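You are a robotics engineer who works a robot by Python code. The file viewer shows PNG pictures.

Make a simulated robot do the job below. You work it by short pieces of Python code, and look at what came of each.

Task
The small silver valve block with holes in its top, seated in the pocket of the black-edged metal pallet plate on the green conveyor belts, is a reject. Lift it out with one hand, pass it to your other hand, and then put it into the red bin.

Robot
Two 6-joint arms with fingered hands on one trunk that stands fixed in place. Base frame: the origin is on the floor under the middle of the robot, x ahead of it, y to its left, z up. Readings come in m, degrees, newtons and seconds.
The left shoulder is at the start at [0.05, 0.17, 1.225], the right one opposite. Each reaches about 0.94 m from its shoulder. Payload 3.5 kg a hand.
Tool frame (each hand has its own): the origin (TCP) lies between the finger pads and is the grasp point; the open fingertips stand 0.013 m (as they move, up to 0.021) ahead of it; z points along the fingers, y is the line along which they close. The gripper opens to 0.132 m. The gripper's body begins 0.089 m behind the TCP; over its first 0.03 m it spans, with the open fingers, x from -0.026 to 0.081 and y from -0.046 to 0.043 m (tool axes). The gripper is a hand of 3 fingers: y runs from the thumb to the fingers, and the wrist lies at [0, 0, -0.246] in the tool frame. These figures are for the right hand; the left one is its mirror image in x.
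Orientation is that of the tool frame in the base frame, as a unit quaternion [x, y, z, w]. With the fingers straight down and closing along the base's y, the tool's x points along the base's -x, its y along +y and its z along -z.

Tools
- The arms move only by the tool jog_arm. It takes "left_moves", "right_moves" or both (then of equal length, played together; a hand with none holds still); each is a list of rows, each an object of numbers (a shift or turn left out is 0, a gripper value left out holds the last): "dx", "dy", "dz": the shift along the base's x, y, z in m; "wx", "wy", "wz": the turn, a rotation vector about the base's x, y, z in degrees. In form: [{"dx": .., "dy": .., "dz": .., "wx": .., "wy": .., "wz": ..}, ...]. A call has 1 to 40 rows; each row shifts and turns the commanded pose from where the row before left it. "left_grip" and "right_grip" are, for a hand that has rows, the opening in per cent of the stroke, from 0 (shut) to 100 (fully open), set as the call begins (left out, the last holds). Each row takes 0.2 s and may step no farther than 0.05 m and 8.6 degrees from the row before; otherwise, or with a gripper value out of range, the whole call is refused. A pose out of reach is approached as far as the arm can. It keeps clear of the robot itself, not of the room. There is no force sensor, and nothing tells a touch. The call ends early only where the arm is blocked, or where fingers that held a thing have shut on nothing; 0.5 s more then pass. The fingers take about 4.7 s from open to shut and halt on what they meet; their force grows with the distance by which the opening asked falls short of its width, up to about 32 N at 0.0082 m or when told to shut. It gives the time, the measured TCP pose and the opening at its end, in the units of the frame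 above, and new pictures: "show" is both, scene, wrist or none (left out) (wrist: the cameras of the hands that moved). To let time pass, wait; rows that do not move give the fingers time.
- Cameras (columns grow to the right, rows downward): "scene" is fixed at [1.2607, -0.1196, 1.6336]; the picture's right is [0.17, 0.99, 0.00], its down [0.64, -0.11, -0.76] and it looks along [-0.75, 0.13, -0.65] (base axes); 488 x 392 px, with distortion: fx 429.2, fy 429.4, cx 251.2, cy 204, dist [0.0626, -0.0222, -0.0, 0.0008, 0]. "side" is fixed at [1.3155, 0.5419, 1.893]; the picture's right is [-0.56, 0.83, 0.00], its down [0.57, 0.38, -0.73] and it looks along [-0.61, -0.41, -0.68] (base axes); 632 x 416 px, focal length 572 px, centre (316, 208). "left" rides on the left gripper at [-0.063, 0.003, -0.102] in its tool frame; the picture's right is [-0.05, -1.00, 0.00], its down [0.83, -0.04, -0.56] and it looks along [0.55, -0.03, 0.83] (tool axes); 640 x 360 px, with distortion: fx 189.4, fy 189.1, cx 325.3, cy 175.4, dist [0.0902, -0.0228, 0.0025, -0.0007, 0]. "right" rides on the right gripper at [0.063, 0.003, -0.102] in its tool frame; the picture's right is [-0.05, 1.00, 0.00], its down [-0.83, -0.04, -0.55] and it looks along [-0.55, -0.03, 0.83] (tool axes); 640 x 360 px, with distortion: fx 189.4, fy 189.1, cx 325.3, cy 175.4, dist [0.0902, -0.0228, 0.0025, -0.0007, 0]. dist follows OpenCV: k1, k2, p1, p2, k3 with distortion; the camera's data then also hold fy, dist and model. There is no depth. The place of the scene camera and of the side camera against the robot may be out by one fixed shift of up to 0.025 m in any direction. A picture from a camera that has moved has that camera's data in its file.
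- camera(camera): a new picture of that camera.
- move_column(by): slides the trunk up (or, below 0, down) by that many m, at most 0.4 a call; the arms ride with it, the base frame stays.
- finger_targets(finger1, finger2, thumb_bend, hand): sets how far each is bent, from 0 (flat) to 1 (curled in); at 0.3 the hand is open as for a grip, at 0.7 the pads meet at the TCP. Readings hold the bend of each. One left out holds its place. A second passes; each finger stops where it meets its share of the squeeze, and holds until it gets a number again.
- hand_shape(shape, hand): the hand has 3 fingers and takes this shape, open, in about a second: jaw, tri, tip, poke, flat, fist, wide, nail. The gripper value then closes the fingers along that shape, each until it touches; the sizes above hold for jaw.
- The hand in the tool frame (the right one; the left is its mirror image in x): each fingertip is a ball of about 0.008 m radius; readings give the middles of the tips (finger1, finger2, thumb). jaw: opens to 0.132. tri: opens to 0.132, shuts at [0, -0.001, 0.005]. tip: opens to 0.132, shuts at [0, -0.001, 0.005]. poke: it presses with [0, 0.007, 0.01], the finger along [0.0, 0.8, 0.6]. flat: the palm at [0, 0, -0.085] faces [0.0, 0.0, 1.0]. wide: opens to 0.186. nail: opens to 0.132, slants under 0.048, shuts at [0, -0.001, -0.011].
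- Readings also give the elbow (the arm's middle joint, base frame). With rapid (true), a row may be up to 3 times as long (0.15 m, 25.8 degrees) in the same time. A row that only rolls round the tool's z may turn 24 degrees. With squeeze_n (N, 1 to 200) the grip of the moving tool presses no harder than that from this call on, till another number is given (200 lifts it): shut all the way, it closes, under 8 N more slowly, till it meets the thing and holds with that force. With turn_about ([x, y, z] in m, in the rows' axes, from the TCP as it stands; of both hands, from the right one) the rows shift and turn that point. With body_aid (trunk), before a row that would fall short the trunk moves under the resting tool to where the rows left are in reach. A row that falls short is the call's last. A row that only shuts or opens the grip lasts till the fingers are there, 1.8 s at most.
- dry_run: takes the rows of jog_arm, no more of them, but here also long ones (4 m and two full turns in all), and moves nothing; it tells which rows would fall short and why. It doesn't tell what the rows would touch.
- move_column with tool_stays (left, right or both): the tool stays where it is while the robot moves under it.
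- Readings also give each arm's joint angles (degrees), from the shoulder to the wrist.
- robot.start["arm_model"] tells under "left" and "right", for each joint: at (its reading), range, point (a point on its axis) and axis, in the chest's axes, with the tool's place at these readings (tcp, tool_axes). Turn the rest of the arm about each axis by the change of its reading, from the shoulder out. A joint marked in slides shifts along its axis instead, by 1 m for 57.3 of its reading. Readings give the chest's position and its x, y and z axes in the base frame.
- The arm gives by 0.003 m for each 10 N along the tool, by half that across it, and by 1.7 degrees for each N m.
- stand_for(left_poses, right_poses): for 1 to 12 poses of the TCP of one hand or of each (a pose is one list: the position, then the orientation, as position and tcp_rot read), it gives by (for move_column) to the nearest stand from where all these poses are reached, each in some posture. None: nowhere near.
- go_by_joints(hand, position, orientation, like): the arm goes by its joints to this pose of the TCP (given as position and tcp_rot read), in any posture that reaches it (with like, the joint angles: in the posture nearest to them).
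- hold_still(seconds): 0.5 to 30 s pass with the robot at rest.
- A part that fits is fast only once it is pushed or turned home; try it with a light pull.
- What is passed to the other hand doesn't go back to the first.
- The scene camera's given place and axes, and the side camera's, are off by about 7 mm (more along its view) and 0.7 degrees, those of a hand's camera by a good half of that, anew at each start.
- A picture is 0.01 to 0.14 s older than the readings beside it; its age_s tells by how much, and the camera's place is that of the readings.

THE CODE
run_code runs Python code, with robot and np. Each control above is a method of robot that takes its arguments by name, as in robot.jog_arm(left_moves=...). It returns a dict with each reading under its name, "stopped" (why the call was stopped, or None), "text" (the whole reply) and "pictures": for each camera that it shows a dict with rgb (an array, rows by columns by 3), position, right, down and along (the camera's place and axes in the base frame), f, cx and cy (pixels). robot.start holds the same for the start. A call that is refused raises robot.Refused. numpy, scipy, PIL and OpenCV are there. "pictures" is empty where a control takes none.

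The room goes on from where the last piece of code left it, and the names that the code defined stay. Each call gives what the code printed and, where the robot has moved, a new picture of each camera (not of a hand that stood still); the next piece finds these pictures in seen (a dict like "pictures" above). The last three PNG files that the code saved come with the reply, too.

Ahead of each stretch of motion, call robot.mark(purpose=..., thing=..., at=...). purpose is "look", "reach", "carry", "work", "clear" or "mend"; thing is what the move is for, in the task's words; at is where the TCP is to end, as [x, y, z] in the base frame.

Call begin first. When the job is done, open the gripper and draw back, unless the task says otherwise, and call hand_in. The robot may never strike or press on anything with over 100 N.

Request:
begin()

```text
The code runs in /workdir/runs/start0.
clock: 0.0
left_position: [0.6292, 0.2313, 1.2497]
left_tcp_rot: [0.0, 1.0, 0.0, 0.0]
left_width: 0.1316
left_shape: jaw
left_bend: [0.3, 0.3, 0.3]
left_fingertips: [[-0.0123, 0.0741, 0.0049], [0.0118, 0.0744, 0.0051], [0.0001, -0.076, 0.0037]]
left_joint angles: [6.1, 115.1, 0.0, 12.7, 0.0, -115.1, 83.9]
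left_elbow: [0.5403, 0.2246, 1.4546]
right_position: [0.5713, -0.3505, 1.2207]
right_tcp_rot: [0.0, 1.0, 0.0, 0.0]
right_width: 0.132
right_shape: jaw
right_bend: [0.3, 0.3, 0.3]
right_fingertips: [[0.0125, 0.0739, 0.0049], [-0.0123, 0.0736, 0.005], [-0.0003, -0.075, 0.0033]]
right_joint angles: [19.1, 113.8, 0.0, 10.4, 0.0, -113.8, -109.1]
right_elbow: [0.4847, -0.3212, 1.4261]
trunk travel left (down, up): [-0.71, 0.0]
chest position: [0.0004, -0.001, 1.2232]
chest axes: [[1.0, 0.0, -0.0002], [0.0, 1.0, 0.0001], [0.0002, -0.0001, 1.0]]
at 0 s; pictures: scene, right, left, side
```

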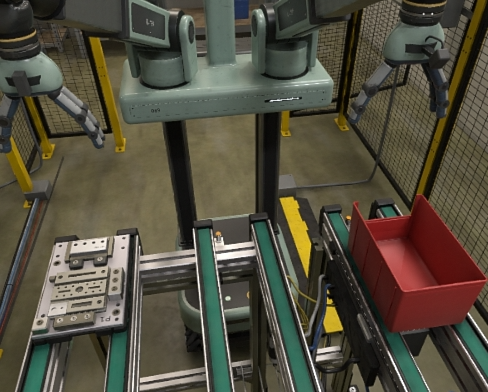

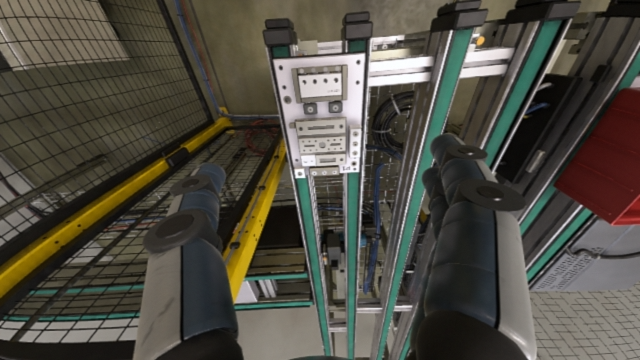

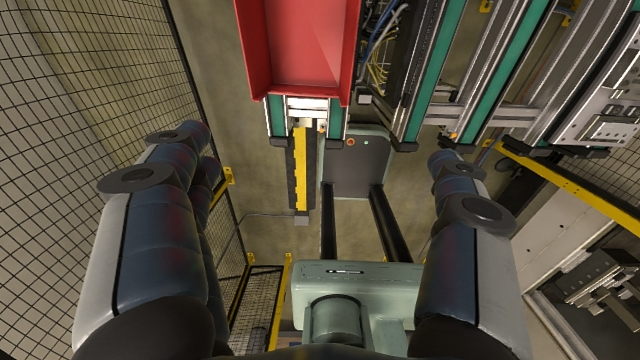

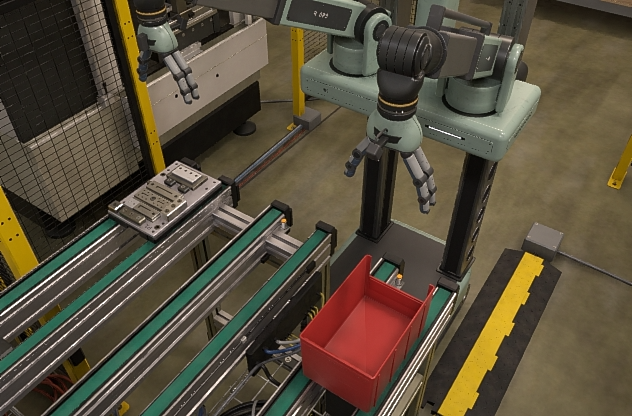

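```python
from PIL import Image
import cv2
S=robot.start
print(S.keys())
P=S['pictures']
for k,v in P.items():
    print(k,{a:(b if a!='rgb' else b.shape) for a,b in v.items()})
def crop(p,box,sc,name):
    im=Image.fromarray(p['rgb']).crop(box); im=im.resize((int(im.width*sc),int(im.height*sc)),Image.BICUBIC); im.save(name)
crop(P['scene'],(20,220,160,350),7,'a.png')
crop(P['right'],(255,40,385,190),7,'b.png')
crop(P['side'],(100,150,240,250),7,'c.png')
print(S['arm_model'])
```

```text
dict_keys(['stopped', 'text', 'clock', 'left_position', 'left_tcp_rot', 'left_width', 'left_shape', 'left_bend', 'left_fingertips', 'left_joint angles', 'left_elbow', 'right_position', 'right_tcp_rot', 'right_width', 'right_shape', 'right_bend', 'right_fingertips', 'right_joint angles', 'right_elbow', 'trunk travel left (down, up)', 'chest position', 'chest axes', 'pictures', 'arm_model'])
scene {'position': array([ 1.2607, -0.1196,  1.6336]), 'right': array([0.1651, 0.9863, 0.    ]), 'down': array([ 0.6376, -0.1067, -0.7629]), 'along': array([-0.7525,  0.1259, -0.6465]), 'f': 429.2, 'cx': 251.2, 'cy': 204.0, 'fy': 429.4, 'dist': array([ 0.0626, -0.0222, -0.    ,  0.0008,  0.    ]), 'model': 'radial', 'age_s': 0.093, 'rgb': (392, 488, 3)}
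right {'position': array([ 0.5069, -0.3464,  1.3227]), 'right': array([5.090e-02, 9.987e-01, 4.000e-04]), 'down': array([ 0.8308, -0.0426,  0.555 ]), 'along': array([ 0.5543, -0.028 , -0.8318]), 'f': 189.4, 'cx': 325.3, 'cy': 175.4, 'fy': 189.1, 'dist': array([ 0.0902, -0.0228,  0.0025, -0.0007,  0.    ]), 'model': 'radial', 'age_s': 0.027, 'rgb': (360, 640, 3)}
left {'position': array([0.6917, 0.235 , 1.3525]), 'right': array([ 5.180e-02, -9.986e-01, -2.000e-04]), 'down': array([-0.8298, -0.0432,  0.5565]), 'along': array([-0.5557, -0.0287, -0.8309]), 'f': 189.4, 'cx': 325.3, 'cy': 175.4, 'fy': 189.1, 'dist': array([ 0.0902, -0.0228,  0.0025, -0.0007,  0.    ]), 'model': 'radial', 'age_s': 0.031, 'rgb': (360, 640, 3)}
side {'position': array([1.3155, 0.5419, 1.893 ]), 'right': array([-0.5593,  0.829 ,  0.    ]), 'down': array([ 0.5656,  0.3816, -0.7311]), 'along': array([-0.606 , -0.4088, -0.6823]), 'f': 571.5, 'cx': 316.0, 'cy': 208.0, 'age_s': 0.093, 'rgb': (416, 632, 3)}
{'left': {'at': [6.05, 115.12, 0.01, 12.74, 0.0, -115.12, 83.95], 'range': [[-107.0, 107.0], [38.0, 138.0], [0.0, 0.0], [0.0, 16.0], [-164.0, 164.0], [-115.0, 115.0], [-172.0, 172.0]], 'point': [[0.0497, 0.1701, -0.1293], [0.0497, 0.1702, 0.0007], [0.3198, 0.1988, 0.1281], [0.538, 0.222, 0.231], [0.538, 0.222, 0.231], [0.628, 0.2315, 0.2735], [0.628, 0.2315, 0.2085]], 'axis': [[-0.0002, 0.0001, 1.0], [0.1054, -0.9944, 0.0002], [0.0, 0.0, 0.0], [0.9003, 0.0955, 0.4247], [-0.9003, -0.0955, -0.4247], [0.1054, -0.9944, 0.0001], [-0.0002, 0.0001, 1.0]], 'slides': [False, False, False, True, False, False, False], 'tcp': [0.6281, 0.2315, 0.0272], 'tool_axes': [[-1.0, 0.0, -0.0002], [0.0, 1.0, -0.0001], [0.0002, -0.0001, -1.0]]}, 'right': {'at': [19.09, 113.8, 0.0, 10.44, 0.0, -113.81, -109.09], 'range': [[-107.0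, 107.0], [38.0, 138.0], [0.0, 0.0], [0.0, 16.0], [-164.0, 164.0], [-115.0, 115.0], [-172.0, 172.0]], 'point': [[0.0497, -0.1699, -0.1293], [0.0497, -0.1698, 0.0007], [0.3091, -0.2596, 0.1219], [0.4839, -0.3201, 0.2036], [0.4839, -0.3201, 0.2036], [0.5704, -0.35, 0.244], [0.5704, -0.35, 0.179]], 'axis': [[0.0002, -0.0001, -1.0], [-0.327, -0.945, 0.0], [0.0, 0.0, 0.0], [0.8645, -0.2991, 0.4039], [0.8645, -0.2991, 0.4039], [-0.327, -0.945, 0.0001], [0.0002, -0.0002, -1.0]], 'slides': [False, False, False, True, False, False, False], 'tcp': [0.5704, -0.35, -0.0024], 'tool_axes': [[-1.0, 0.0, -0.0002], [0.0, 1.0, -0.0002], [0.0002, -0.0002, -1.0]]}}
at 0 s; pictures: a.png, b.png, c.png
```

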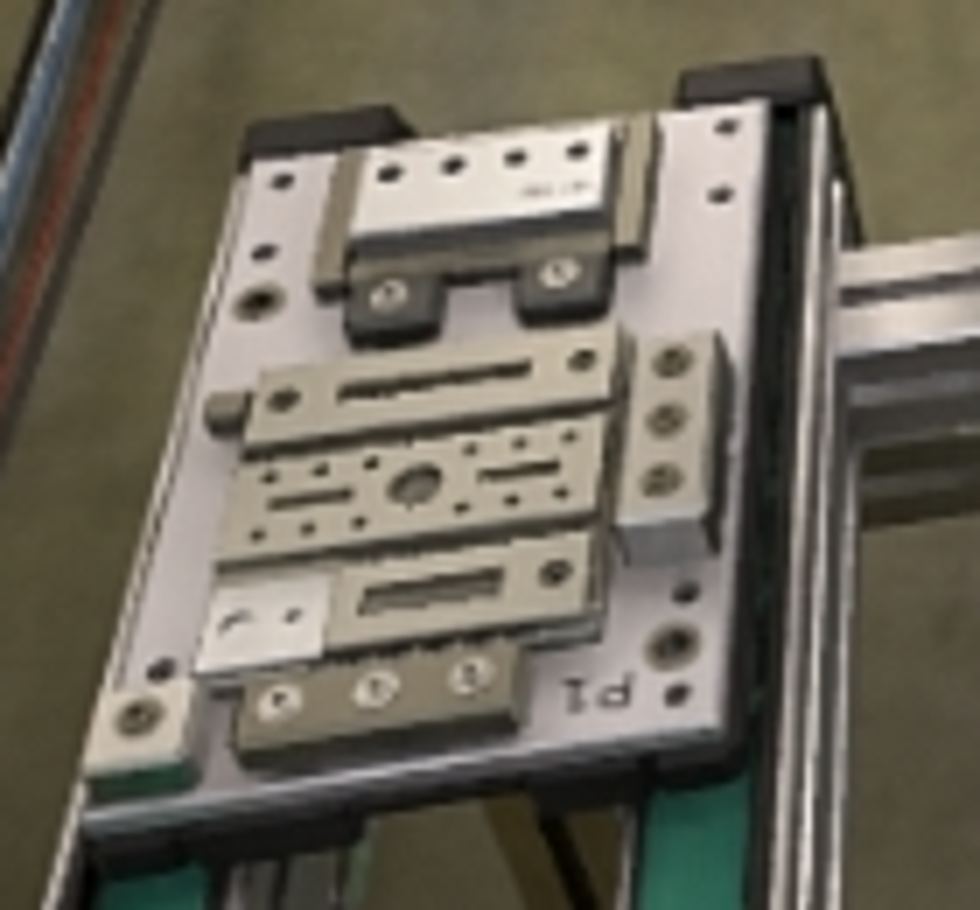

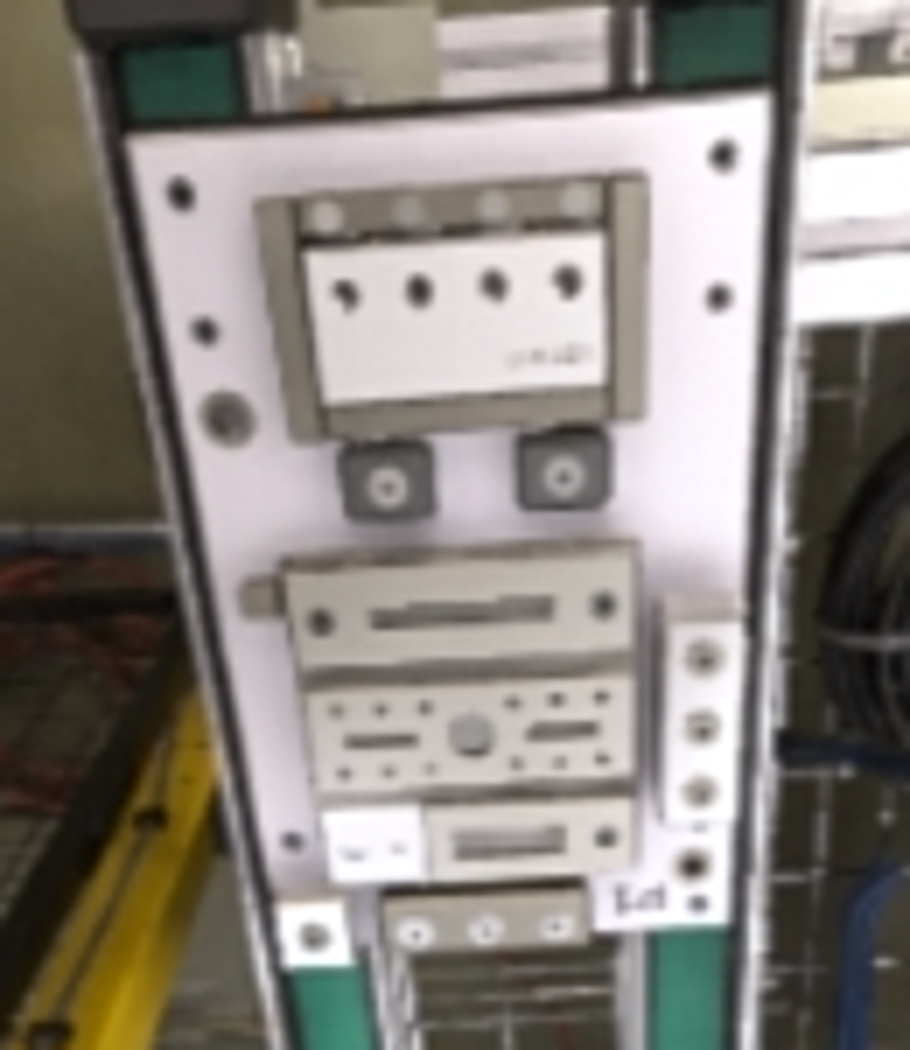

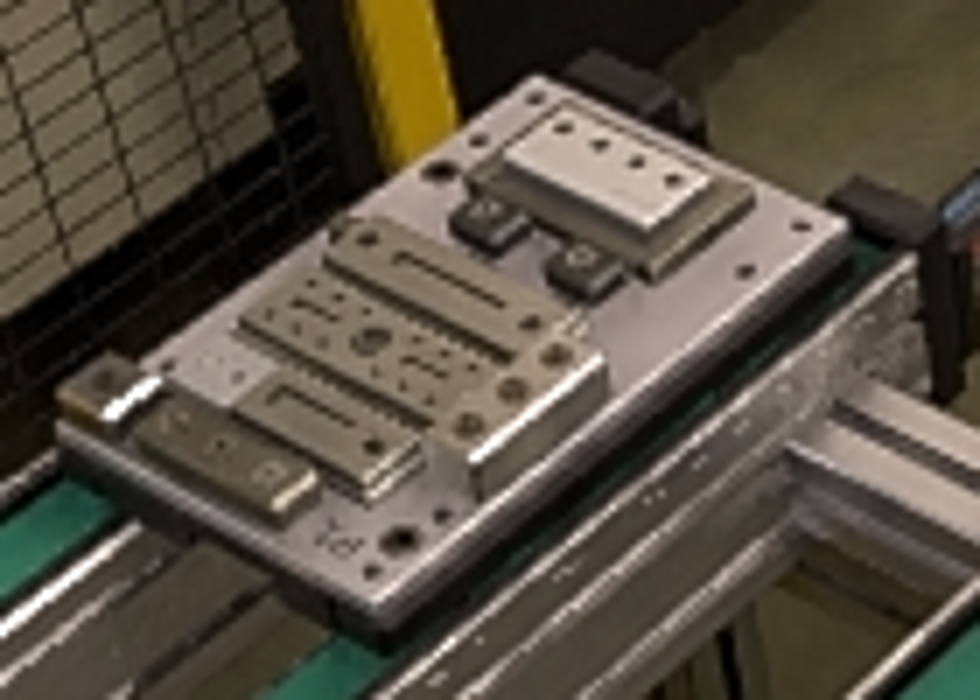

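```python
from scipy.spatial.transform import Rotation as R
from scipy.optimize import least_squares
np.set_printoptions(precision=4,suppress=True,linewidth=150)
def Kd(p):
    return np.array([[p['f'],0,p['cx']],[0,p.get('fy',p['f']),p['cy']],[0,0,1.]]), np.array(p.get('dist',np.zeros(5)),float)
def Rc(p):
    M=np.array([p['right'],p['down'],p['along']],float)
    u,s,vt=np.linalg.svd(M); return u@vt
def ray(p,uv):
    K,d=Kd(p); n=cv2.undistortPointsIter(np.array([[uv]],float),K,d,None,None,(3,100,1e-9))[0,0]
    v=Rc(p).T@np.array([n[0],n[1],1]); return np.array(p['position'],float),v/np.linalg.norm(v)
def proj(p,X):
    K,d=Kd(p); X=np.atleast_2d(X).astype(float); Xc=(X-np.array(p['position']))@Rc(p).T
    return cv2.projectPoints(Xc,np.zeros(3),np.zeros(3),K,d)[0][:,0]
def tri(obs):
    A=np.zeros((3,3));b=np.zeros(3);rs=[]
    for p,uv in obs:
        o,v=ray(p,uv);M=np.eye(3)-np.outer(v,v);A+=M;b+=M@o;rs.append((o,M))
    X=np.linalg.solve(A,b);return X,np.array([np.linalg.norm(M@(X-o)) for o,M in rs])
def onz(p,uv,z):
    o,v=ray(p,uv);return o+v*(z-o[2])/v[2]
def un(box,sc,uv): return (box[0]+(uv[0]+.5)/sc-.5, box[1]+(uv[1]+.5)/sc-.5)
bs=(20,220);br=(255,40);bd=(100,150)
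F={'h1':((390,173),(346,294),(563,127)),'h2':((452,165),(419,290),(600,145)),'h3':((514,157),(493,286),(636,162)),'h4':((577,150),(568,282),(673,180)),
'c_nr':((362,148),(303,249),(556,107)),'c_nl':((610,122),(604,234),(712,180)),'c_fl':((605,207),(603,386),(650,229)),'c_fr':((349,240),(324,405),(501,154)),
'p1':((282,181),(180,193),(535,97)),'p2':((264,252),(204,330),(478,139)),'p3':((259,302),(226,418),(439,171)),'p4':((726,126),(723,155),(800,226)),'p5':((720,194),(719,297),(745,271)),
'p6':((673,645),(692,864),(399,540)),'p7':((677,693),(698,903),(372,571)),'s1':((390,295),(387,487),(490,212)),'s2':((559,273),(563,477),(582,255)),'mid':((414,484),(471,735),(369,341)),
'q1':((672,361),(703,657),(556,354)),'q3':((660,481),(700,791),(468,424)),'r1':((283,399),(320,621),(366,238)),'r2':((582,360),(603,604),(532,322))}
OB={}
for k,(a,b,c) in F.items():
    OB[k]=[(P['scene'],un(bs,7,a)),(P['right'],un(br,7,b)),(P['side'],un(bd,7,c))]
    print(k,*tri(OB[k]),tri(OB[k][:2])[0],tri(OB[k][1:])[0],tri(OB[k][::2])[0])
crop(P['scene'],(320,180,488,350),6,'a.png')
crop(P['left'],(220,0,380,160),6,'b.png')
crop(P['side'],(285,240,455,416),6,'c.png')
```

```text
h1 [ 0.5564 -0.3858  0.9661] [0.0029 0.0034 0.0059] [ 0.5533 -0.3843  0.9661] [ 0.5568 -0.3879  0.9627] [ 0.569  -0.3784  0.9781]
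h2 [ 0.5562 -0.3679  0.9659] [0.0031 0.0031 0.0058] [ 0.5532 -0.3665  0.9663] [ 0.5567 -0.3699  0.9625] [ 0.5684 -0.3609  0.9775]
h3 [ 0.5562 -0.3499  0.9662] [0.0034 0.003  0.0059] [ 0.5531 -0.3485  0.9665] [ 0.5567 -0.352   0.9629] [ 0.5687 -0.3428  0.9781]
h4 [ 0.5563 -0.3317  0.9662] [0.0036 0.0029 0.0059] [ 0.5531 -0.3303  0.9662] [ 0.5567 -0.3338  0.963 ] [ 0.5691 -0.3245  0.9784]
c_nr [ 0.5476 -0.395   0.9674] [0.0043 0.0044 0.0082] [ 0.5434 -0.3931  0.9687] [ 0.5481 -0.3981  0.9618] [ 0.5642 -0.3852  0.9831]
c_nl [ 0.5465 -0.3225  0.9654] [0.0044 0.0024 0.0061] [ 0.5435 -0.3214  0.9673] [ 0.5472 -0.3246  0.9608] [ 0.5584 -0.3157  0.9768]
c_fl [ 0.5796 -0.3224  0.9632] [0.0039 0.0024 0.0053] [ 0.5767 -0.3212  0.9632] [ 0.5801 -0.3248  0.9603] [ 0.5917 -0.315   0.9756]
c_fr [ 0.5807 -0.3945  0.9645] [0.0024 0.0031 0.0052] [ 0.578  -0.3931  0.9639] [ 0.581  -0.3963  0.9622] [ 0.592  -0.3876  0.9758]
p1 [ 0.5356 -0.4248  0.9486] [0.0026 0.0031 0.0054] [ 0.5328 -0.4235  0.9487] [ 0.5357 -0.4271  0.9452] [ 0.5475 -0.4175  0.96  ]
p2 [ 0.5652 -0.4252  0.9478] [0.0025 0.0033 0.0055] [ 0.5624 -0.4238  0.9478] [ 0.5656 -0.4272  0.9446] [ 0.5769 -0.4179  0.9594]
p3 [ 0.5864 -0.4234  0.9477] [0.0029 0.0036 0.006 ] [ 0.5834 -0.4218  0.9478] [ 0.587  -0.4257  0.9443] [ 0.5991 -0.4152  0.9609]
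p4 [ 0.5344 -0.2928  0.9479] [0.0046 0.0029 0.0063] [ 0.5309 -0.2913  0.9476] [ 0.5347 -0.2953  0.9445] [ 0.5488 -0.2849  0.9618]
p5 [ 0.5643 -0.2925  0.9475] [0.0042 0.0029 0.0062] [ 0.5609 -0.291   0.9473] [ 0.5648 -0.2948  0.9445] [ 0.5778 -0.2852  0.961 ]
p6 [ 0.7318 -0.2946  0.9454] [0.0036 0.0042 0.0072] [ 0.7282 -0.2925  0.9439] [ 0.7328 -0.2965  0.9435] [ 0.7443 -0.2871  0.9617]
p7 [ 0.7472 -0.2921  0.9449] [0.0032 0.0041 0.0068] [ 0.7438 -0.2902  0.9435] [ 0.7482 -0.2938  0.9431] [ 0.7586 -0.2854  0.9601]
s1 [ 0.6021 -0.3807  0.9595] [0.0029 0.0026 0.005 ] [ 0.5994 -0.3795  0.9603] [ 0.6028 -0.3825  0.9563] [ 0.612  -0.3745  0.9698]
s2 [ 0.602  -0.3338  0.9608] [0.0034 0.003  0.0058] [ 0.599  -0.3323  0.9602] [ 0.6026 -0.3359  0.9585] [ 0.6146 -0.3265  0.9738]
mid [ 0.6755 -0.3642  0.959 ] [0.0028 0.0041 0.0064] [ 0.6721 -0.3625  0.9588] [ 0.6767 -0.3657  0.9564] [ 0.6869 -0.3573  0.9723]
q1 [ 0.6509 -0.2964  0.9689] [0.0038 0.0035 0.0066] [ 0.6474 -0.2946  0.9681] [ 0.6517 -0.2985  0.9666] [ 0.664  -0.289   0.9834]
q3 [ 0.6932 -0.2962  0.9681] [0.0032 0.004  0.0066] [ 0.6898 -0.2943  0.9668] [ 0.694  -0.2979  0.9663] [ 0.7053 -0.2894  0.9824]
r1 [ 0.6381 -0.4044  0.9602] [0.0025 0.004  0.006 ] [ 0.635  -0.4028  0.9598] [ 0.639  -0.4061  0.9575] [ 0.6498 -0.397   0.9731]
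r2 [ 0.6372 -0.3238  0.9597] [0.0032 0.0034 0.0061] [ 0.634  -0.3222  0.9591] [ 0.638  -0.3256  0.9575] [ 0.6493 -0.3169  0.973 ]
at 0 s; pictures: a.png, b.png, c.png
```

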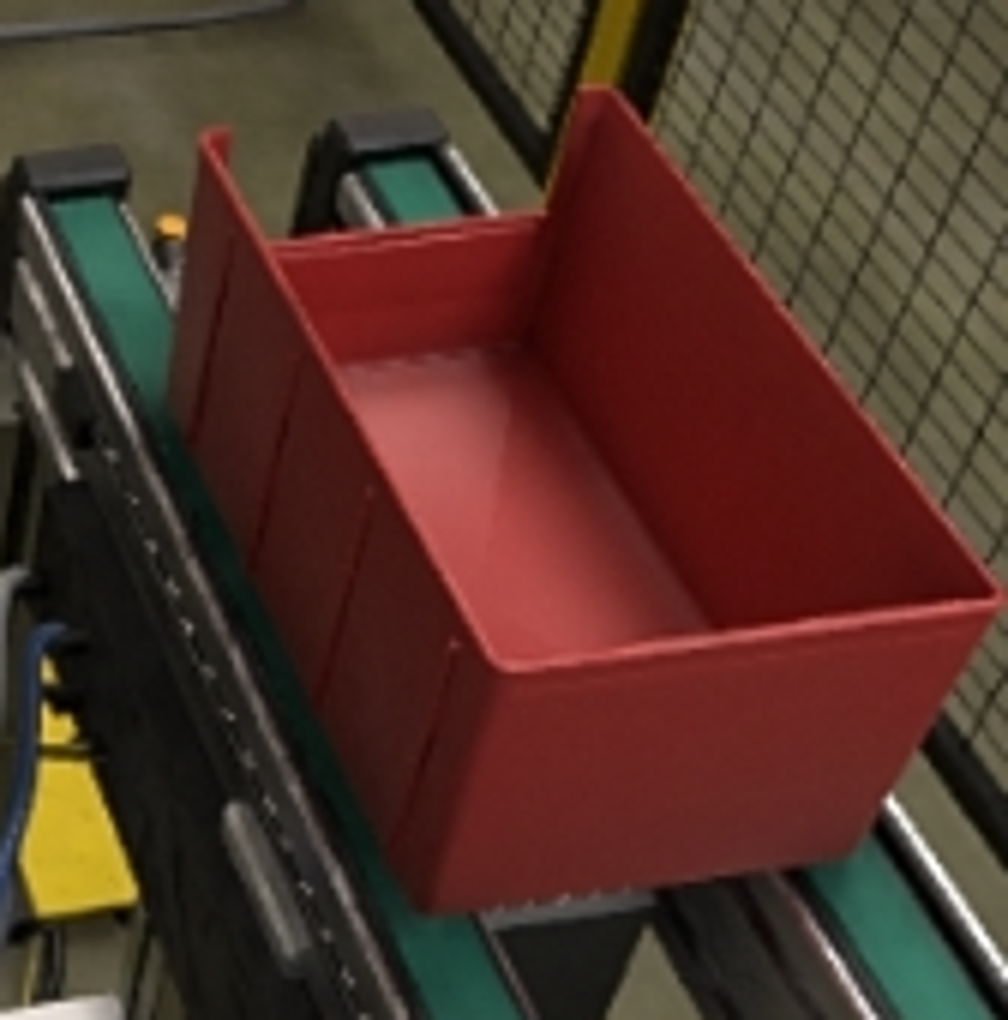

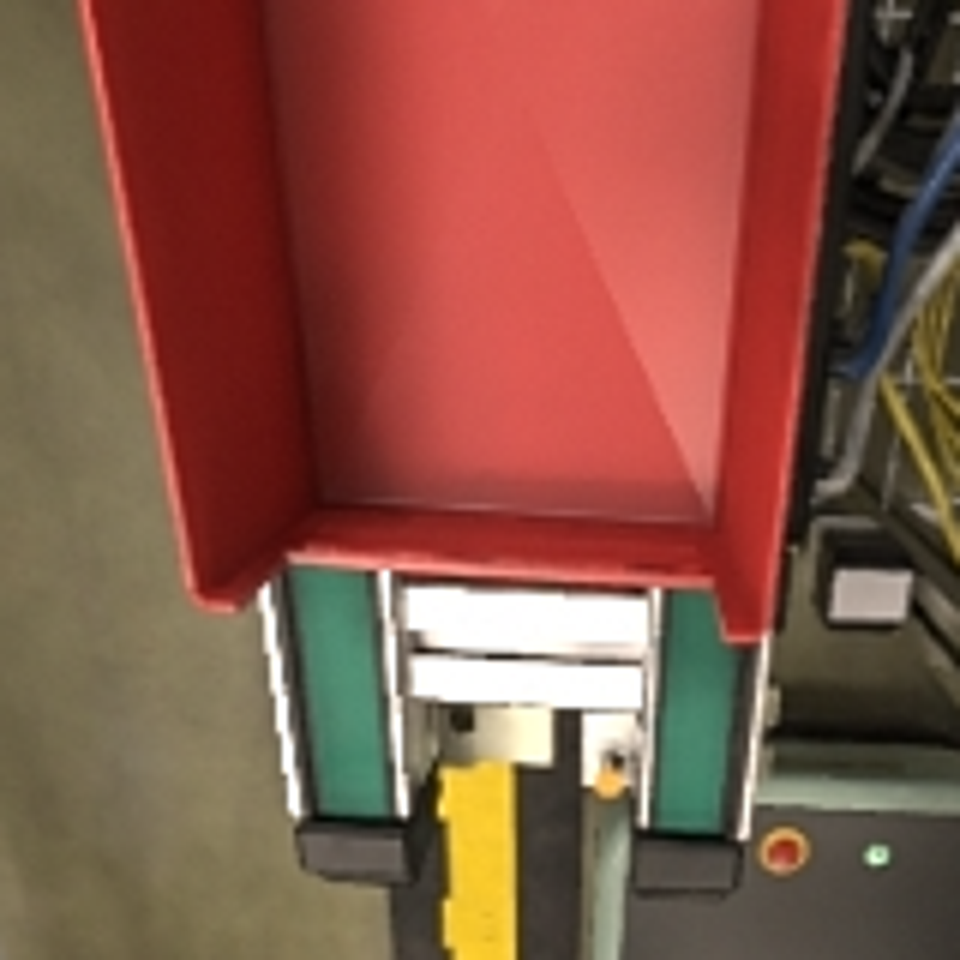

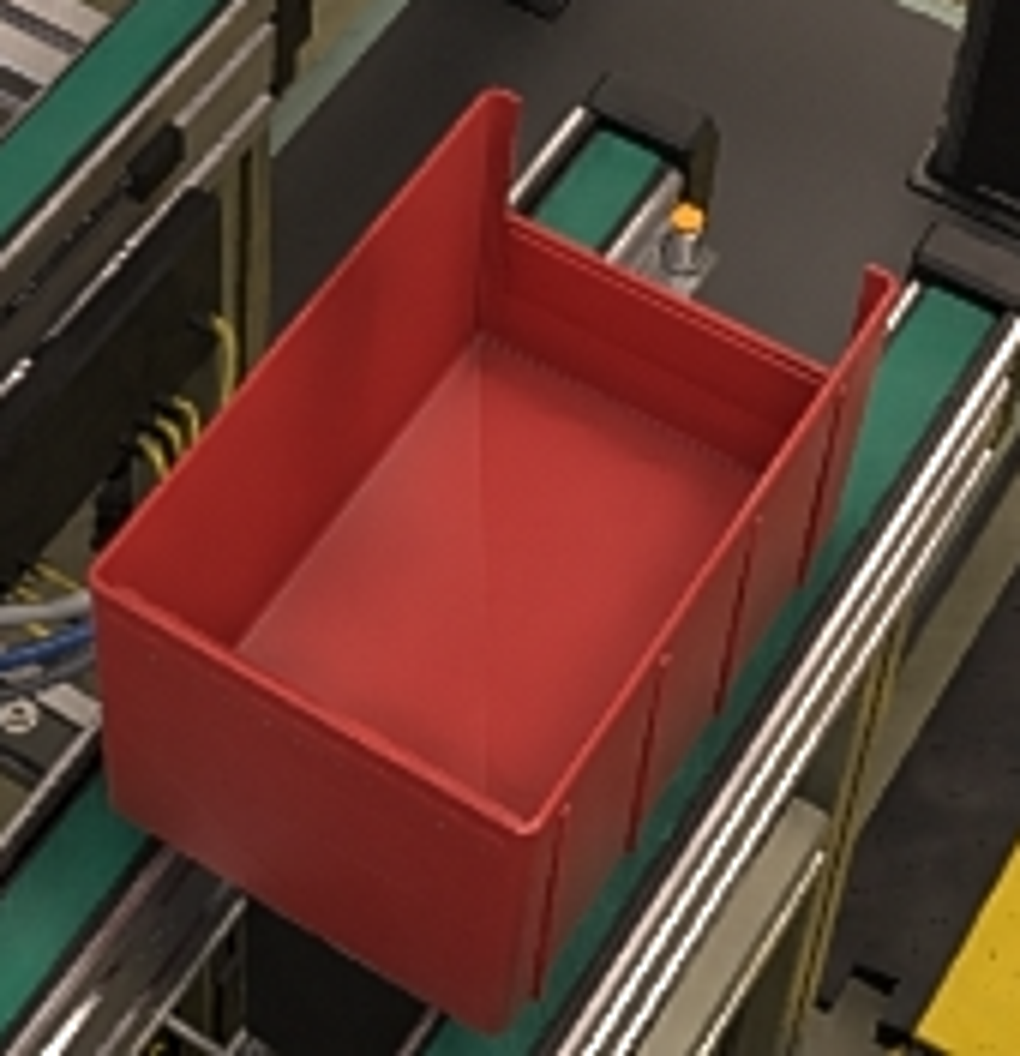

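```python
from PIL import ImageDraw
def tips(S,h):
    return np.array(S[h+'_position'])+R.from_quat(S[h+'_tcp_rot']).apply(np.array(S[h+'_fingertips']))
def ov(p,box,sc,pts=None,lines=None,gamma=1):
    a=(255*(p['rgb']/255.)**gamma).astype(np.uint8)
    im=Image.fromarray(a).crop(box); im=im.resize((int(im.width*sc),int(im.height*sc)),Image.BICUBIC); d=ImageDraw.Draw(im)
    f=lambda X:(proj(p,X)+.5-np.array(box[:2]))*sc-.5
    if pts is not None:
        for u in f(pts): d.ellipse([u[0]-2,u[1]-2,u[0]+2,u[1]+2],fill=(0,255,0))
    if lines is not None:
        for L in lines: d.line([tuple(u) for u in f(L)],fill=(0,255,255))
    return im
def cat(ims,name):
    W=sum(i.width for i in ims);H=max(i.height for i in ims);o=Image.new('RGB',(W,H));x=0
    for i in ims:o.paste(i,(x,0));x+=i.width
    o.save(name)
T=np.vstack([tips(S,'left'),tips(S,'right')])
cat([ov(P['scene'],(0,50,120,170),7,T,gamma=.7),ov(P['scene'],(335,20,455,140),7,T,gamma=.7)],'a.png')
cat([ov(P['side'],(110,0,230,120),7,T,gamma=.7),ov(P['side'],(330,100,450,220),7,T,gamma=.7)],'b.png')
cat([ov(P['right'],(130,100,550,260),2,T[3:],gamma=.7),ov(P['left'],(90,100,530,260),2,T[:3],gamma=.7)],'c.png')
```

```text
at 0 s; pictures: a.png, b.png, c.png
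```

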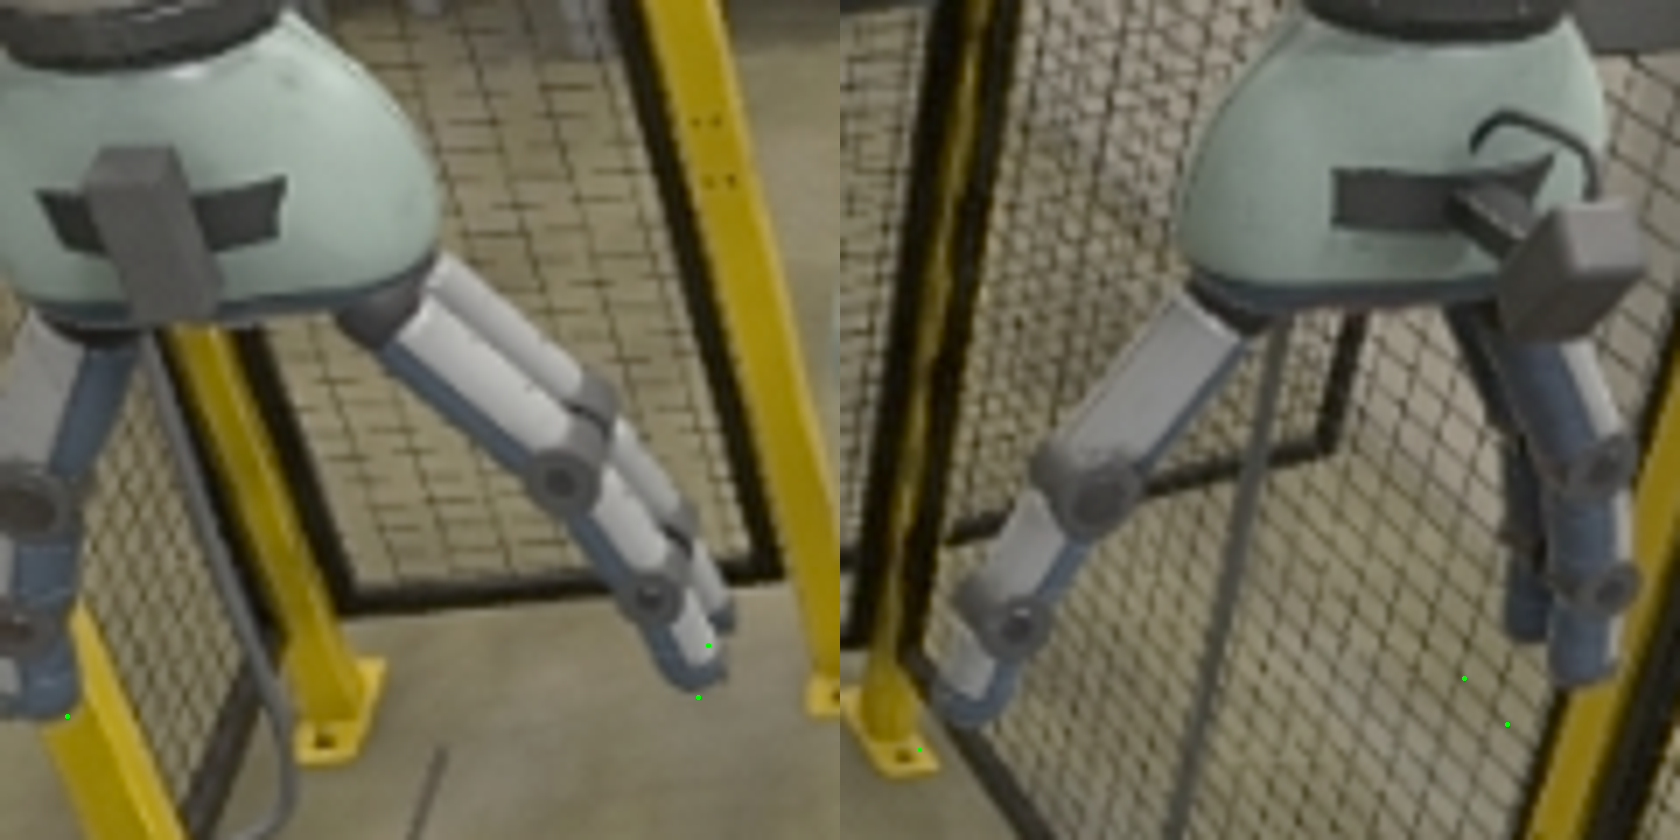

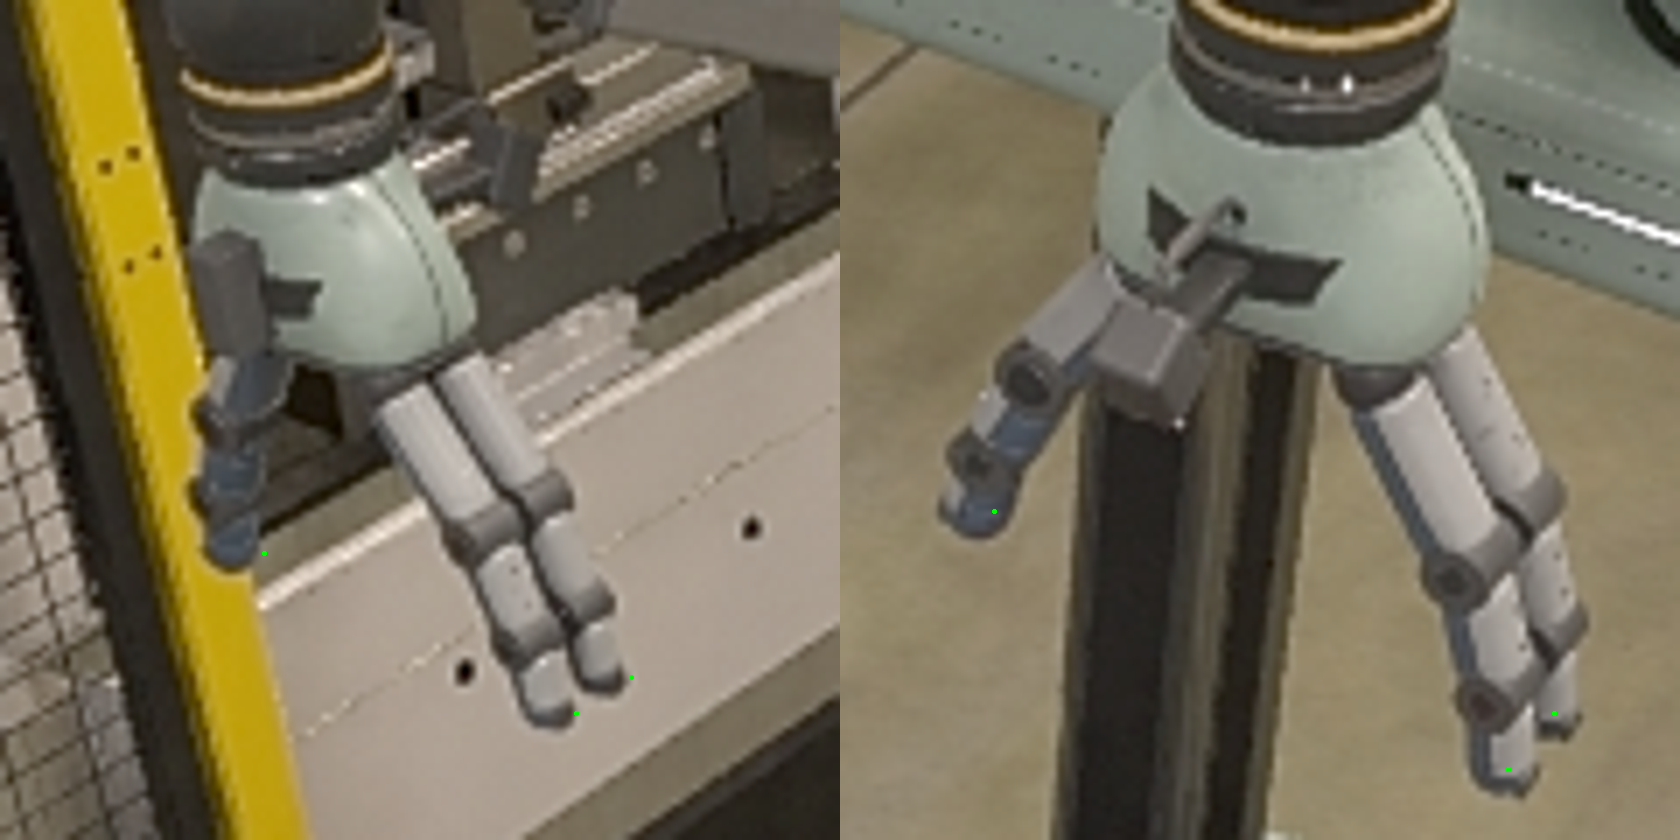

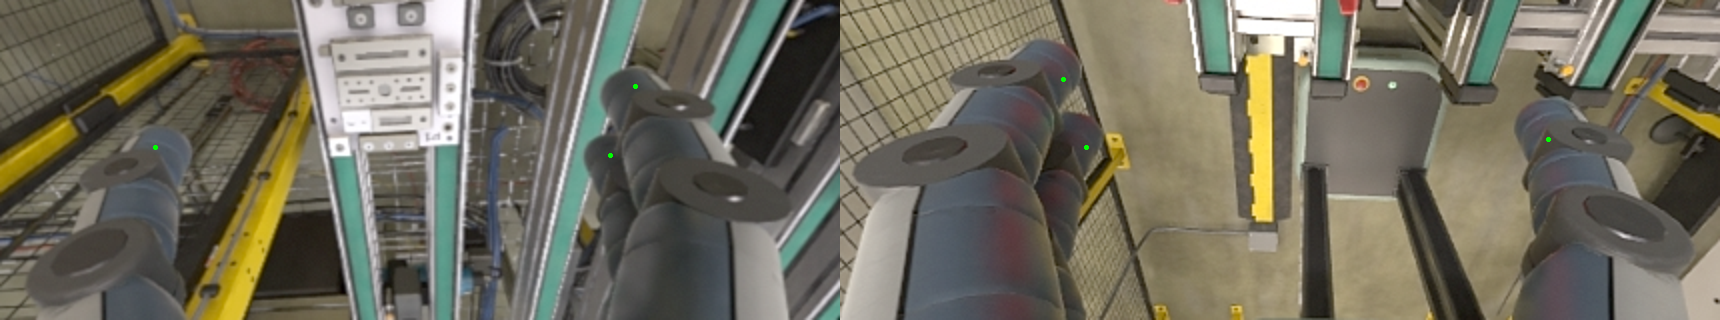

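```python
known=[('scene',T[3],un((0,50),7,(708,612))),('scene',T[4],un((0,50),7,(692,660))),('scene',T[5],un((0,50),7,(42,685))),
('scene',T[0],un((335,20),7,(1582-840,655))),('scene',T[1],un((335,20),7,(1535-840,612))),('scene',T[2],un((335,20),7,(972-840,695))),
('side',T[3],un((110,0),7,(600,668))),('side',T[4],un((110,0),7,(547,702))),('side',T[5],un((110,0),7,(232,545))),
('side',T[0],un((330,100),7,(1502-840,765))),('side',T[1],un((330,100),7,(1549-840,710))),('side',T[2],un((330,100),7,(978-840,505)))]
B={'b_nr':((207,137),(765,640),(487,92)),'b_nl':((610,90),(195,603),(893,280)),'b_fr':((500,668),None,(95,577)),'b_fl':((1000,600),None,(528,830)),
'sensor':((170,226),(610,782),(686,217)),'fl_nr':(None,(715,522),(481,340)),'fl_nl':((525,345),(320,503),None),'bot_fr':((425,912),None,(112,810)),'bot_fl':((852,858),None,(495,1037))}
OBS={k:[(n,uv) for n,(p,uv) in zip(['scene','right','side'],v)] for k,v in OB.items() if k!='c_nr'}
for k,v in B.items():
    OBS[k]=[(n,un(b,6,uv)) for n,b,uv in zip(['scene','left','side'],[(320,180),(220,0),(285,240)],v) if uv is not None]
names=['scene','side','right','left']
def adj(p,x):
    q=dict(p);M=Rc(p);q['position']=np.array(p['position'])+M.T@x[:3];M2=R.from_rotvec(x[3:6]).as_matrix()@M
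    q['right'],q['down'],q['along']=M2;return q
PICS={n:(n,P[n]) for n in names}
def bundle():
    keys=list(OBS)
    X0=np.array([tri([(PICS[n][1],uv) for n,uv in OBS[k]])[0] for k in keys])
    def res(x):
        c={n:x[6*i:6*i+6] for i,n in enumerate(names)};sh=x[24:27];X=x[27:].reshape(-1,3)
        Q={k:adj(p,c[n]) for k,(n,p) in PICS.items()};r=[]
        for n in names:
            if n in('scene','side'): r+=list((c[n][:3]-Rc(P[n])@sh)/np.array([.005,.005,.01]))+list(c[n][3:]/np.radians(.5))
            else: r+=list(c[n][:3]/np.array([.0025,.0025,.004]))+list(c[n][3:]/np.radians(.3))
        r+=list(sh/.012)
        for n,Xk,uv in known: r+=list((proj(Q[n],Xk)[0]-uv)/(1. if PICS[n][0] in('scene','side') else 2.5))
        for k,Xk in zip(keys,X):
            for n,uv in OBS[k]: r+=list((proj(Q[n],Xk)[0]-uv)/(.8 if k in B else .35))
        return np.array(r)
    s=least_squares(res,np.r_[np.zeros(27),X0.ravel()],loss='soft_l1',x_scale=.01)
    print('cost',s.cost,len(s.fun))
    c={n:s.x[6*i:6*i+6] for i,n in enumerate(names)}
    for n in names:print(n,c[n][:3],np.degrees(c[n][3:]))
    print(s.x[24:27])
    return c,dict(zip(keys,s.x[27:].reshape(-1,3)))
CAL,XS=bundle()
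for k,v in XS.items():print(k,v)
```

```text
cost 16.330986131346624 219
scene [-0.0042  0.0048  0.0244] [ 0.2244  0.2687 -0.3877]
side [0.0064 0.0026 0.018 ] [-0.1076  0.088  -0.1238]
right [-0.0004 -0.0004 -0.0011] [ 0.0613  0.205  -0.4037]
left [0.0021 0.001  0.0029] [ 0.2415 -0.1675  0.0023]
[-0.0116 -0.0014 -0.014 ]
h1 [ 0.5534 -0.3855  0.9611]
h2 [ 0.5534 -0.3677  0.961 ]
h3 [ 0.5535 -0.3497  0.9614]
h4 [ 0.5537 -0.3315  0.9614]
c_nl [ 0.5442 -0.3225  0.9611]
c_fl [ 0.5775 -0.3222  0.9592]
c_fr [ 0.5779 -0.3941  0.96  ]
p1 [ 0.532  -0.4248  0.9433]
p2 [ 0.562  -0.4249  0.9433]
p3 [ 0.5832 -0.4229  0.9438]
p4 [ 0.5319 -0.2927  0.9429]
p5 [ 0.5621 -0.2924  0.9433]
p6 [ 0.7289 -0.2945  0.9442]
p7 [ 0.7442 -0.2922  0.9439]
s1 [ 0.5996 -0.3804  0.9561]
s2 [ 0.5997 -0.3335  0.957 ]
mid [ 0.6726 -0.3637  0.9568]
q1 [ 0.6487 -0.2962  0.9661]
q3 [ 0.6908 -0.296   0.9659]
r1 [ 0.6351 -0.4037  0.9572]
r2 [ 0.6349 -0.3235  0.9567]
b_nr [0.6137 0.1937 1.0407]
b_nl [0.6137 0.3392 1.0414]
b_fr [0.8417 0.1948 1.0404]
b_fl [0.8425 0.3395 1.041 ]
sensor [0.5235 0.232  0.9128]
fl_nr [0.6214 0.2014 0.9235]
fl_nl [0.6192 0.3339 0.9221]
bot_fr [0.8414 0.1986 0.9198]
bot_fl [0.8412 0.3362 0.9184]
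at 0 s; pictures: none, as the robot has not moved
```

```python
Q={n:adj(P[n],CAL[n]) for n in names}
def boxl(c,s,Rm=np.eye(3)):
    c=np.array(c);h=np.array(s)/2
    f=lambda a,b,d:c+Rm@(h*np.array([a,b,d]))
    L=[np.array([f(-1,-1,d),f(1,-1,d),f(1,1,d),f(-1,1,d),f(-1,-1,d)]) for d in(-1,1)]
    return L+[np.array([f(a,b,-1),f(a,b,1)]) for a in(-1,1) for b in(-1,1)]
for k,(a,b,c) in {'f_fl':((642,244),(644,416),(657,266)),'f_fr':((314,285),(289,441),(465,178)),'f_nl':((655,113),(648,174),(754,188))}.items():
    print(k,*tri([(Q['scene'],un(bs,7,a)),(Q['right'],un(br,7,b)),(Q['side'],un(bd,7,c))]))
def ease(n):
    t=np.linspace(0,1,n+1);return t*t*(3-2*t)
def rows_from(ps,Rs):
    out=[]
    for i in range(1,len(ps)):
        d=ps[i]-ps[i-1];w=np.degrees((Rs[i]*Rs[i-1].inv()).as_rotvec())
        out.append(dict(zip(['dx','dy','dz','wx','wy','wz'],map(float,np.r_[d,w]))))
    return out
def line(p0,R0,p1,R1,n):
    s=ease(n);w=(R1*R0.inv()).as_rotvec();p0=np.array(p0);p1=np.array(p1)
    return rows_from([p0+(p1-p0)*a for a in s],[R.from_rotvec(w*a)*R0 for a in s])
def frame(x,z): x=np.array(x,float);z=np.array(z,float);return R.from_matrix(np.array([x,np.cross(z,x),z]).T)
RD=R.from_quat([0,1,0,0]);RH=frame([0,0,1],[0,1,0]);LH=frame([-1,0,0],[0,-1,0])
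g=np.array([.561,-.3585,.972])
rr=line(S['right_position'],RD,g,RD,1)+line(g,RD,g+[0,0,.06],RD,1)+line(g+[0,0,.06],RD,[.55,-.06,1.17],RH,1)+[{}]
ll=[{},{}]+line(S['left_position'],RD,[.55,.04,1.17],LH,1)+[{'dy':-.07}]
print(robot.dry_run(right_moves=rr,left_moves=ll)['text'])
print(robot.stand_for(left_poses=[[.70,.266,.94,0,1,0,0],[.70,.266,1.1,0,1,0,0]])['text'])
```

```text
f_fl [ 0.5866 -0.3118  0.9524] [0.001  0.0004 0.0013]
f_fr [ 0.5874 -0.4049  0.9519] [0.0005 0.0011 0.0006]
f_nl [ 0.5338 -0.3117  0.9535] [0.0004 0.0002 0.0005]
right hand would fall short: row 3, 4 (row 3: joint 5 at its end (1 is at the shoulder); short by 0.249 m and 91.0 degrees; another posture of the arm reaches the last pose; with body_aid the robot looks for a place from which the rows are in reach)
left fingertips at the last pose, as now bent (base frame): [[0.561, -0.035, 1.097], [0.537, -0.035, 1.097], [0.549, -0.034, 1.246]]
right fingertips at the last pose, as now bent (base frame): [[0.623, -0.055, 1.183], [0.623, -0.055, 1.159], [0.474, -0.056, 1.171]]
by: None
at 0 s; pictures: scene, side
```

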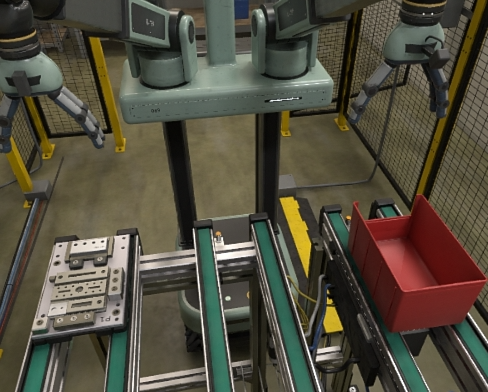

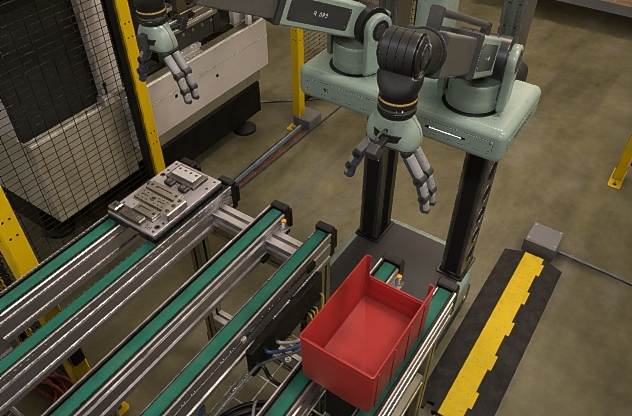

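```python
AM=S['arm_model'];CH=np.array(S['chest position'])
def fk(h,q):
    m=AM[h];Rm=np.eye(3);t=np.zeros(3)
    for i in range(7):
        a=np.array(m['axis'][i]);d=q[i]-m['at'][i]
        if not a.any():continue
        if m['slides'][i]: t=t+Rm@a*d/57.3
        else:
            r=R.from_rotvec(a*np.radians(d)).as_matrix();p=np.array(m['point'][i]);t=t+Rm@(p-r@p);Rm=Rm@r
    return Rm@np.array(m['tcp'])+t+CH,R.from_matrix(Rm@np.array(m['tool_axes']).T)
def ik(h,p,Rt,q0):
    idx=[0,1,3,4,5,6]
    def f(x):
        q=np.zeros(7);q[idx]=x;a,b=fk(h,q);return np.r_[a-p,.2*(b*Rt.inv()).as_rotvec()]
    s=least_squares(f,np.array(q0,float)[idx]);q=np.zeros(7);q[idx]=s.x;return q
def trace(h,p,Rt,rows,q,pr=True):
    p=np.array(p,float)
    for r in rows:
        p=p+[r.get(k,0) for k in('dx','dy','dz')];Rt=R.from_rotvec(np.radians([r.get(k,0) for k in('wx','wy','wz')]))*Rt
        q=ik(h,p,Rt,q)
        if pr:print(p.round(3),(p+Rt.apply([0,0,-.246])).round(3),q.round(1))
    return q
q=ik('right',g,RD,S['right_joint angles']);print(q)
trace('right',g+[0,0,.06],RD,line(g+[0,0,.06],RD,[.55,-.02,1.17],RH,12),q);print()
ql=trace('left',S['left_position'],RD,line(S['left_position'],RD,[.55,.04,1.17],LH,12),S['left_joint angles']);print()
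ql=trace('left',[.55,.04,1.17],LH,line([.55,.04,1.17],LH,[.69,.266,1.1],RD,10)+[{'dz':-.16}],ql)
for x in(.68,.70,.72):
    print(robot.dry_run(left_moves=line(S['left_position'],RD,[x,.266,1.1],RD,1)+[{'dz':-.16}])['text'])
```

```text
[  20.1764   89.396     0.        7.1196    0.0063  -89.4206 -110.1741]
[ 0.561 -0.352  1.035] [ 0.567 -0.358  1.281] [  19.9   95.9    0.     7.6    0.9  -97.7 -108.4]
[ 0.56  -0.333  1.042] [ 0.581 -0.356  1.286] [  19.3   96.3    0.     8.4    3.5 -102.7 -103.5]
[ 0.559 -0.306  1.054] [ 0.601 -0.356  1.291] [  18.6   96.6    0.     9.4    8.5 -109.5  -95.7]
[ 0.558 -0.271  1.068] [ 0.62  -0.356  1.29 ] [  18.    96.3    0.    10.5   16.3 -116.3  -85.1]
[ 0.557 -0.231  1.084] [ 0.633 -0.356  1.282] [  17.6   95.4    0.    11.2   27.2 -121.6  -71.6]
[ 0.556 -0.189  1.101] [ 0.638 -0.353  1.265] [  17.3   93.8    0.    11.3   40.5 -124.   -56.3]
[ 0.554 -0.147  1.118] [ 0.631 -0.345  1.243] [  16.7   91.8    0.    10.7   54.2 -123.   -41. ]
[ 0.553 -0.108  1.134] [ 0.614 -0.33   1.219] [  15.8   89.5    0.     9.5   66.4 -119.   -27.8]
[ 0.552 -0.073  1.148] [ 0.593 -0.31   1.198] [  14.4   87.4    0.     8.1   76.1 -113.2  -17.9]
[ 0.551 -0.045  1.16 ] [ 0.572 -0.289  1.183] [  12.8   85.6    0.     6.7   83.  -107.2  -11.2]
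[ 0.55  -0.027  1.167] [ 0.556 -0.273  1.173] [  11.4   84.4    0.     5.6   87.3 -102.6   -7.4]
[ 0.55 -0.02  1.17] [ 0.55  -0.266  1.17 ] [  10.8   83.9    0.     5.3   88.9 -100.8   -6.2]

[0.628 0.228 1.248] [0.628 0.235 1.494] [   6.5  114.9    0.    12.7    1.9 -115.1   84.3]
[0.623 0.217 1.244] [0.623 0.246 1.488] [   7.6  114.6    0.    12.4    7.3 -115.3   85.5]
[0.617 0.201 1.237] [0.617 0.261 1.476] [   9.2  113.7    0.    11.9   15.4 -115.2   87.2]
[0.609 0.182 1.229] [0.609 0.279 1.455] [  11.1  112.1    0.    11.1   25.3 -114.6   89. ]
[0.599 0.159 1.22 ] [0.599 0.296 1.424] [  13.   109.6    0.    10.2   36.2 -113.4   90.6]
[0.59  0.136 1.21 ] [0.59  0.31  1.384] [  14.6  106.     0.     9.2   47.3 -111.5   91.5]
[0.58  0.112 1.2  ] [0.58  0.316 1.337] [  15.5  101.6    0.     8.1   58.  -109.3   91.3]
[0.571 0.09  1.191] [0.571 0.315 1.288] [  15.7   96.8    0.     7.1   67.6 -107.1   90.1]
[0.562 0.07  1.182] [0.562 0.309 1.242] [  15.2   92.     0.     6.4   76.  -105.3   88.2]
[0.556 0.054 1.176] [0.556 0.299 1.204] [  14.4   87.9    0.     5.9   82.6 -104.    86.1]
[0.552 0.044 1.172] [0.552 0.29  1.179] [  13.5   85.     0.     5.6   87.  -103.3   84.5]
[0.55 0.04 1.17] [0.55  0.286 1.17 ] [  13.2   84.     0.     5.5   88.6 -103.1   83.8]

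[0.554 0.046 1.168] [0.554 0.292 1.179] [  13.7   85.     0.     5.8   86.2 -103.4   84.3]
[0.565 0.064 1.163] [0.565 0.306 1.203] [  14.9   87.7    0.     6.5   79.7 -104.3   85.2]
[0.58  0.089 1.155] [0.58  0.321 1.237] [  16.    91.3    0.     7.5   70.2 -105.5   85.9]
[0.599 0.12  1.145] [0.599 0.329 1.275] [  16.2   95.1    0.     8.8   58.4 -106.5   85.8]
[0.62  0.153 1.135] [0.62  0.327 1.309] [  15.5   98.2    0.    10.2   45.4 -106.7   84.8]
[0.641 0.186 1.125] [0.641 0.316 1.334] [  13.9  100.3    0.    11.4   32.  -106.    83.5]
[0.66  0.217 1.115] [0.66  0.299 1.347] [  12.   101.2    0.    12.3   19.6 -104.6   82.4]
[0.675 0.242 1.107] [0.675 0.283 1.35 ] [  10.3  101.2    0.    13.1    9.4 -102.8   81.7]
[0.686 0.26  1.102] [0.686 0.27  1.348] [   9.1  100.9    0.    13.5    2.5 -101.3   81.4]
[0.69  0.266 1.1  ] [0.69  0.266 1.346] [   8.6  100.7    0.    13.7   -0.  -100.7   81.4]
[0.69  0.266 0.94 ] [0.69  0.266 1.186] [  8.6  86.7   0.   13.1  -0.  -86.7  81.4]
every row is in reach
left fingertips at the last pose, as now bent (base frame): [[0.691, 0.34, 0.936], [0.667, 0.34, 0.936], [0.679, 0.191, 0.937]]
every row is in reach
left fingertips at the last pose, as now bent (base frame): [[0.711, 0.34, 0.936], [0.687, 0.34, 0.936], [0.699, 0.191, 0.937]]
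every row is in reach
left fingertips at the last pose, as now bent (base frame): [[0.731, 0.34, 0.936], [0.707, 0.34, 0.936], [0.719, 0.191, 0.937]]
at 0 s; pictures: scene, side
```

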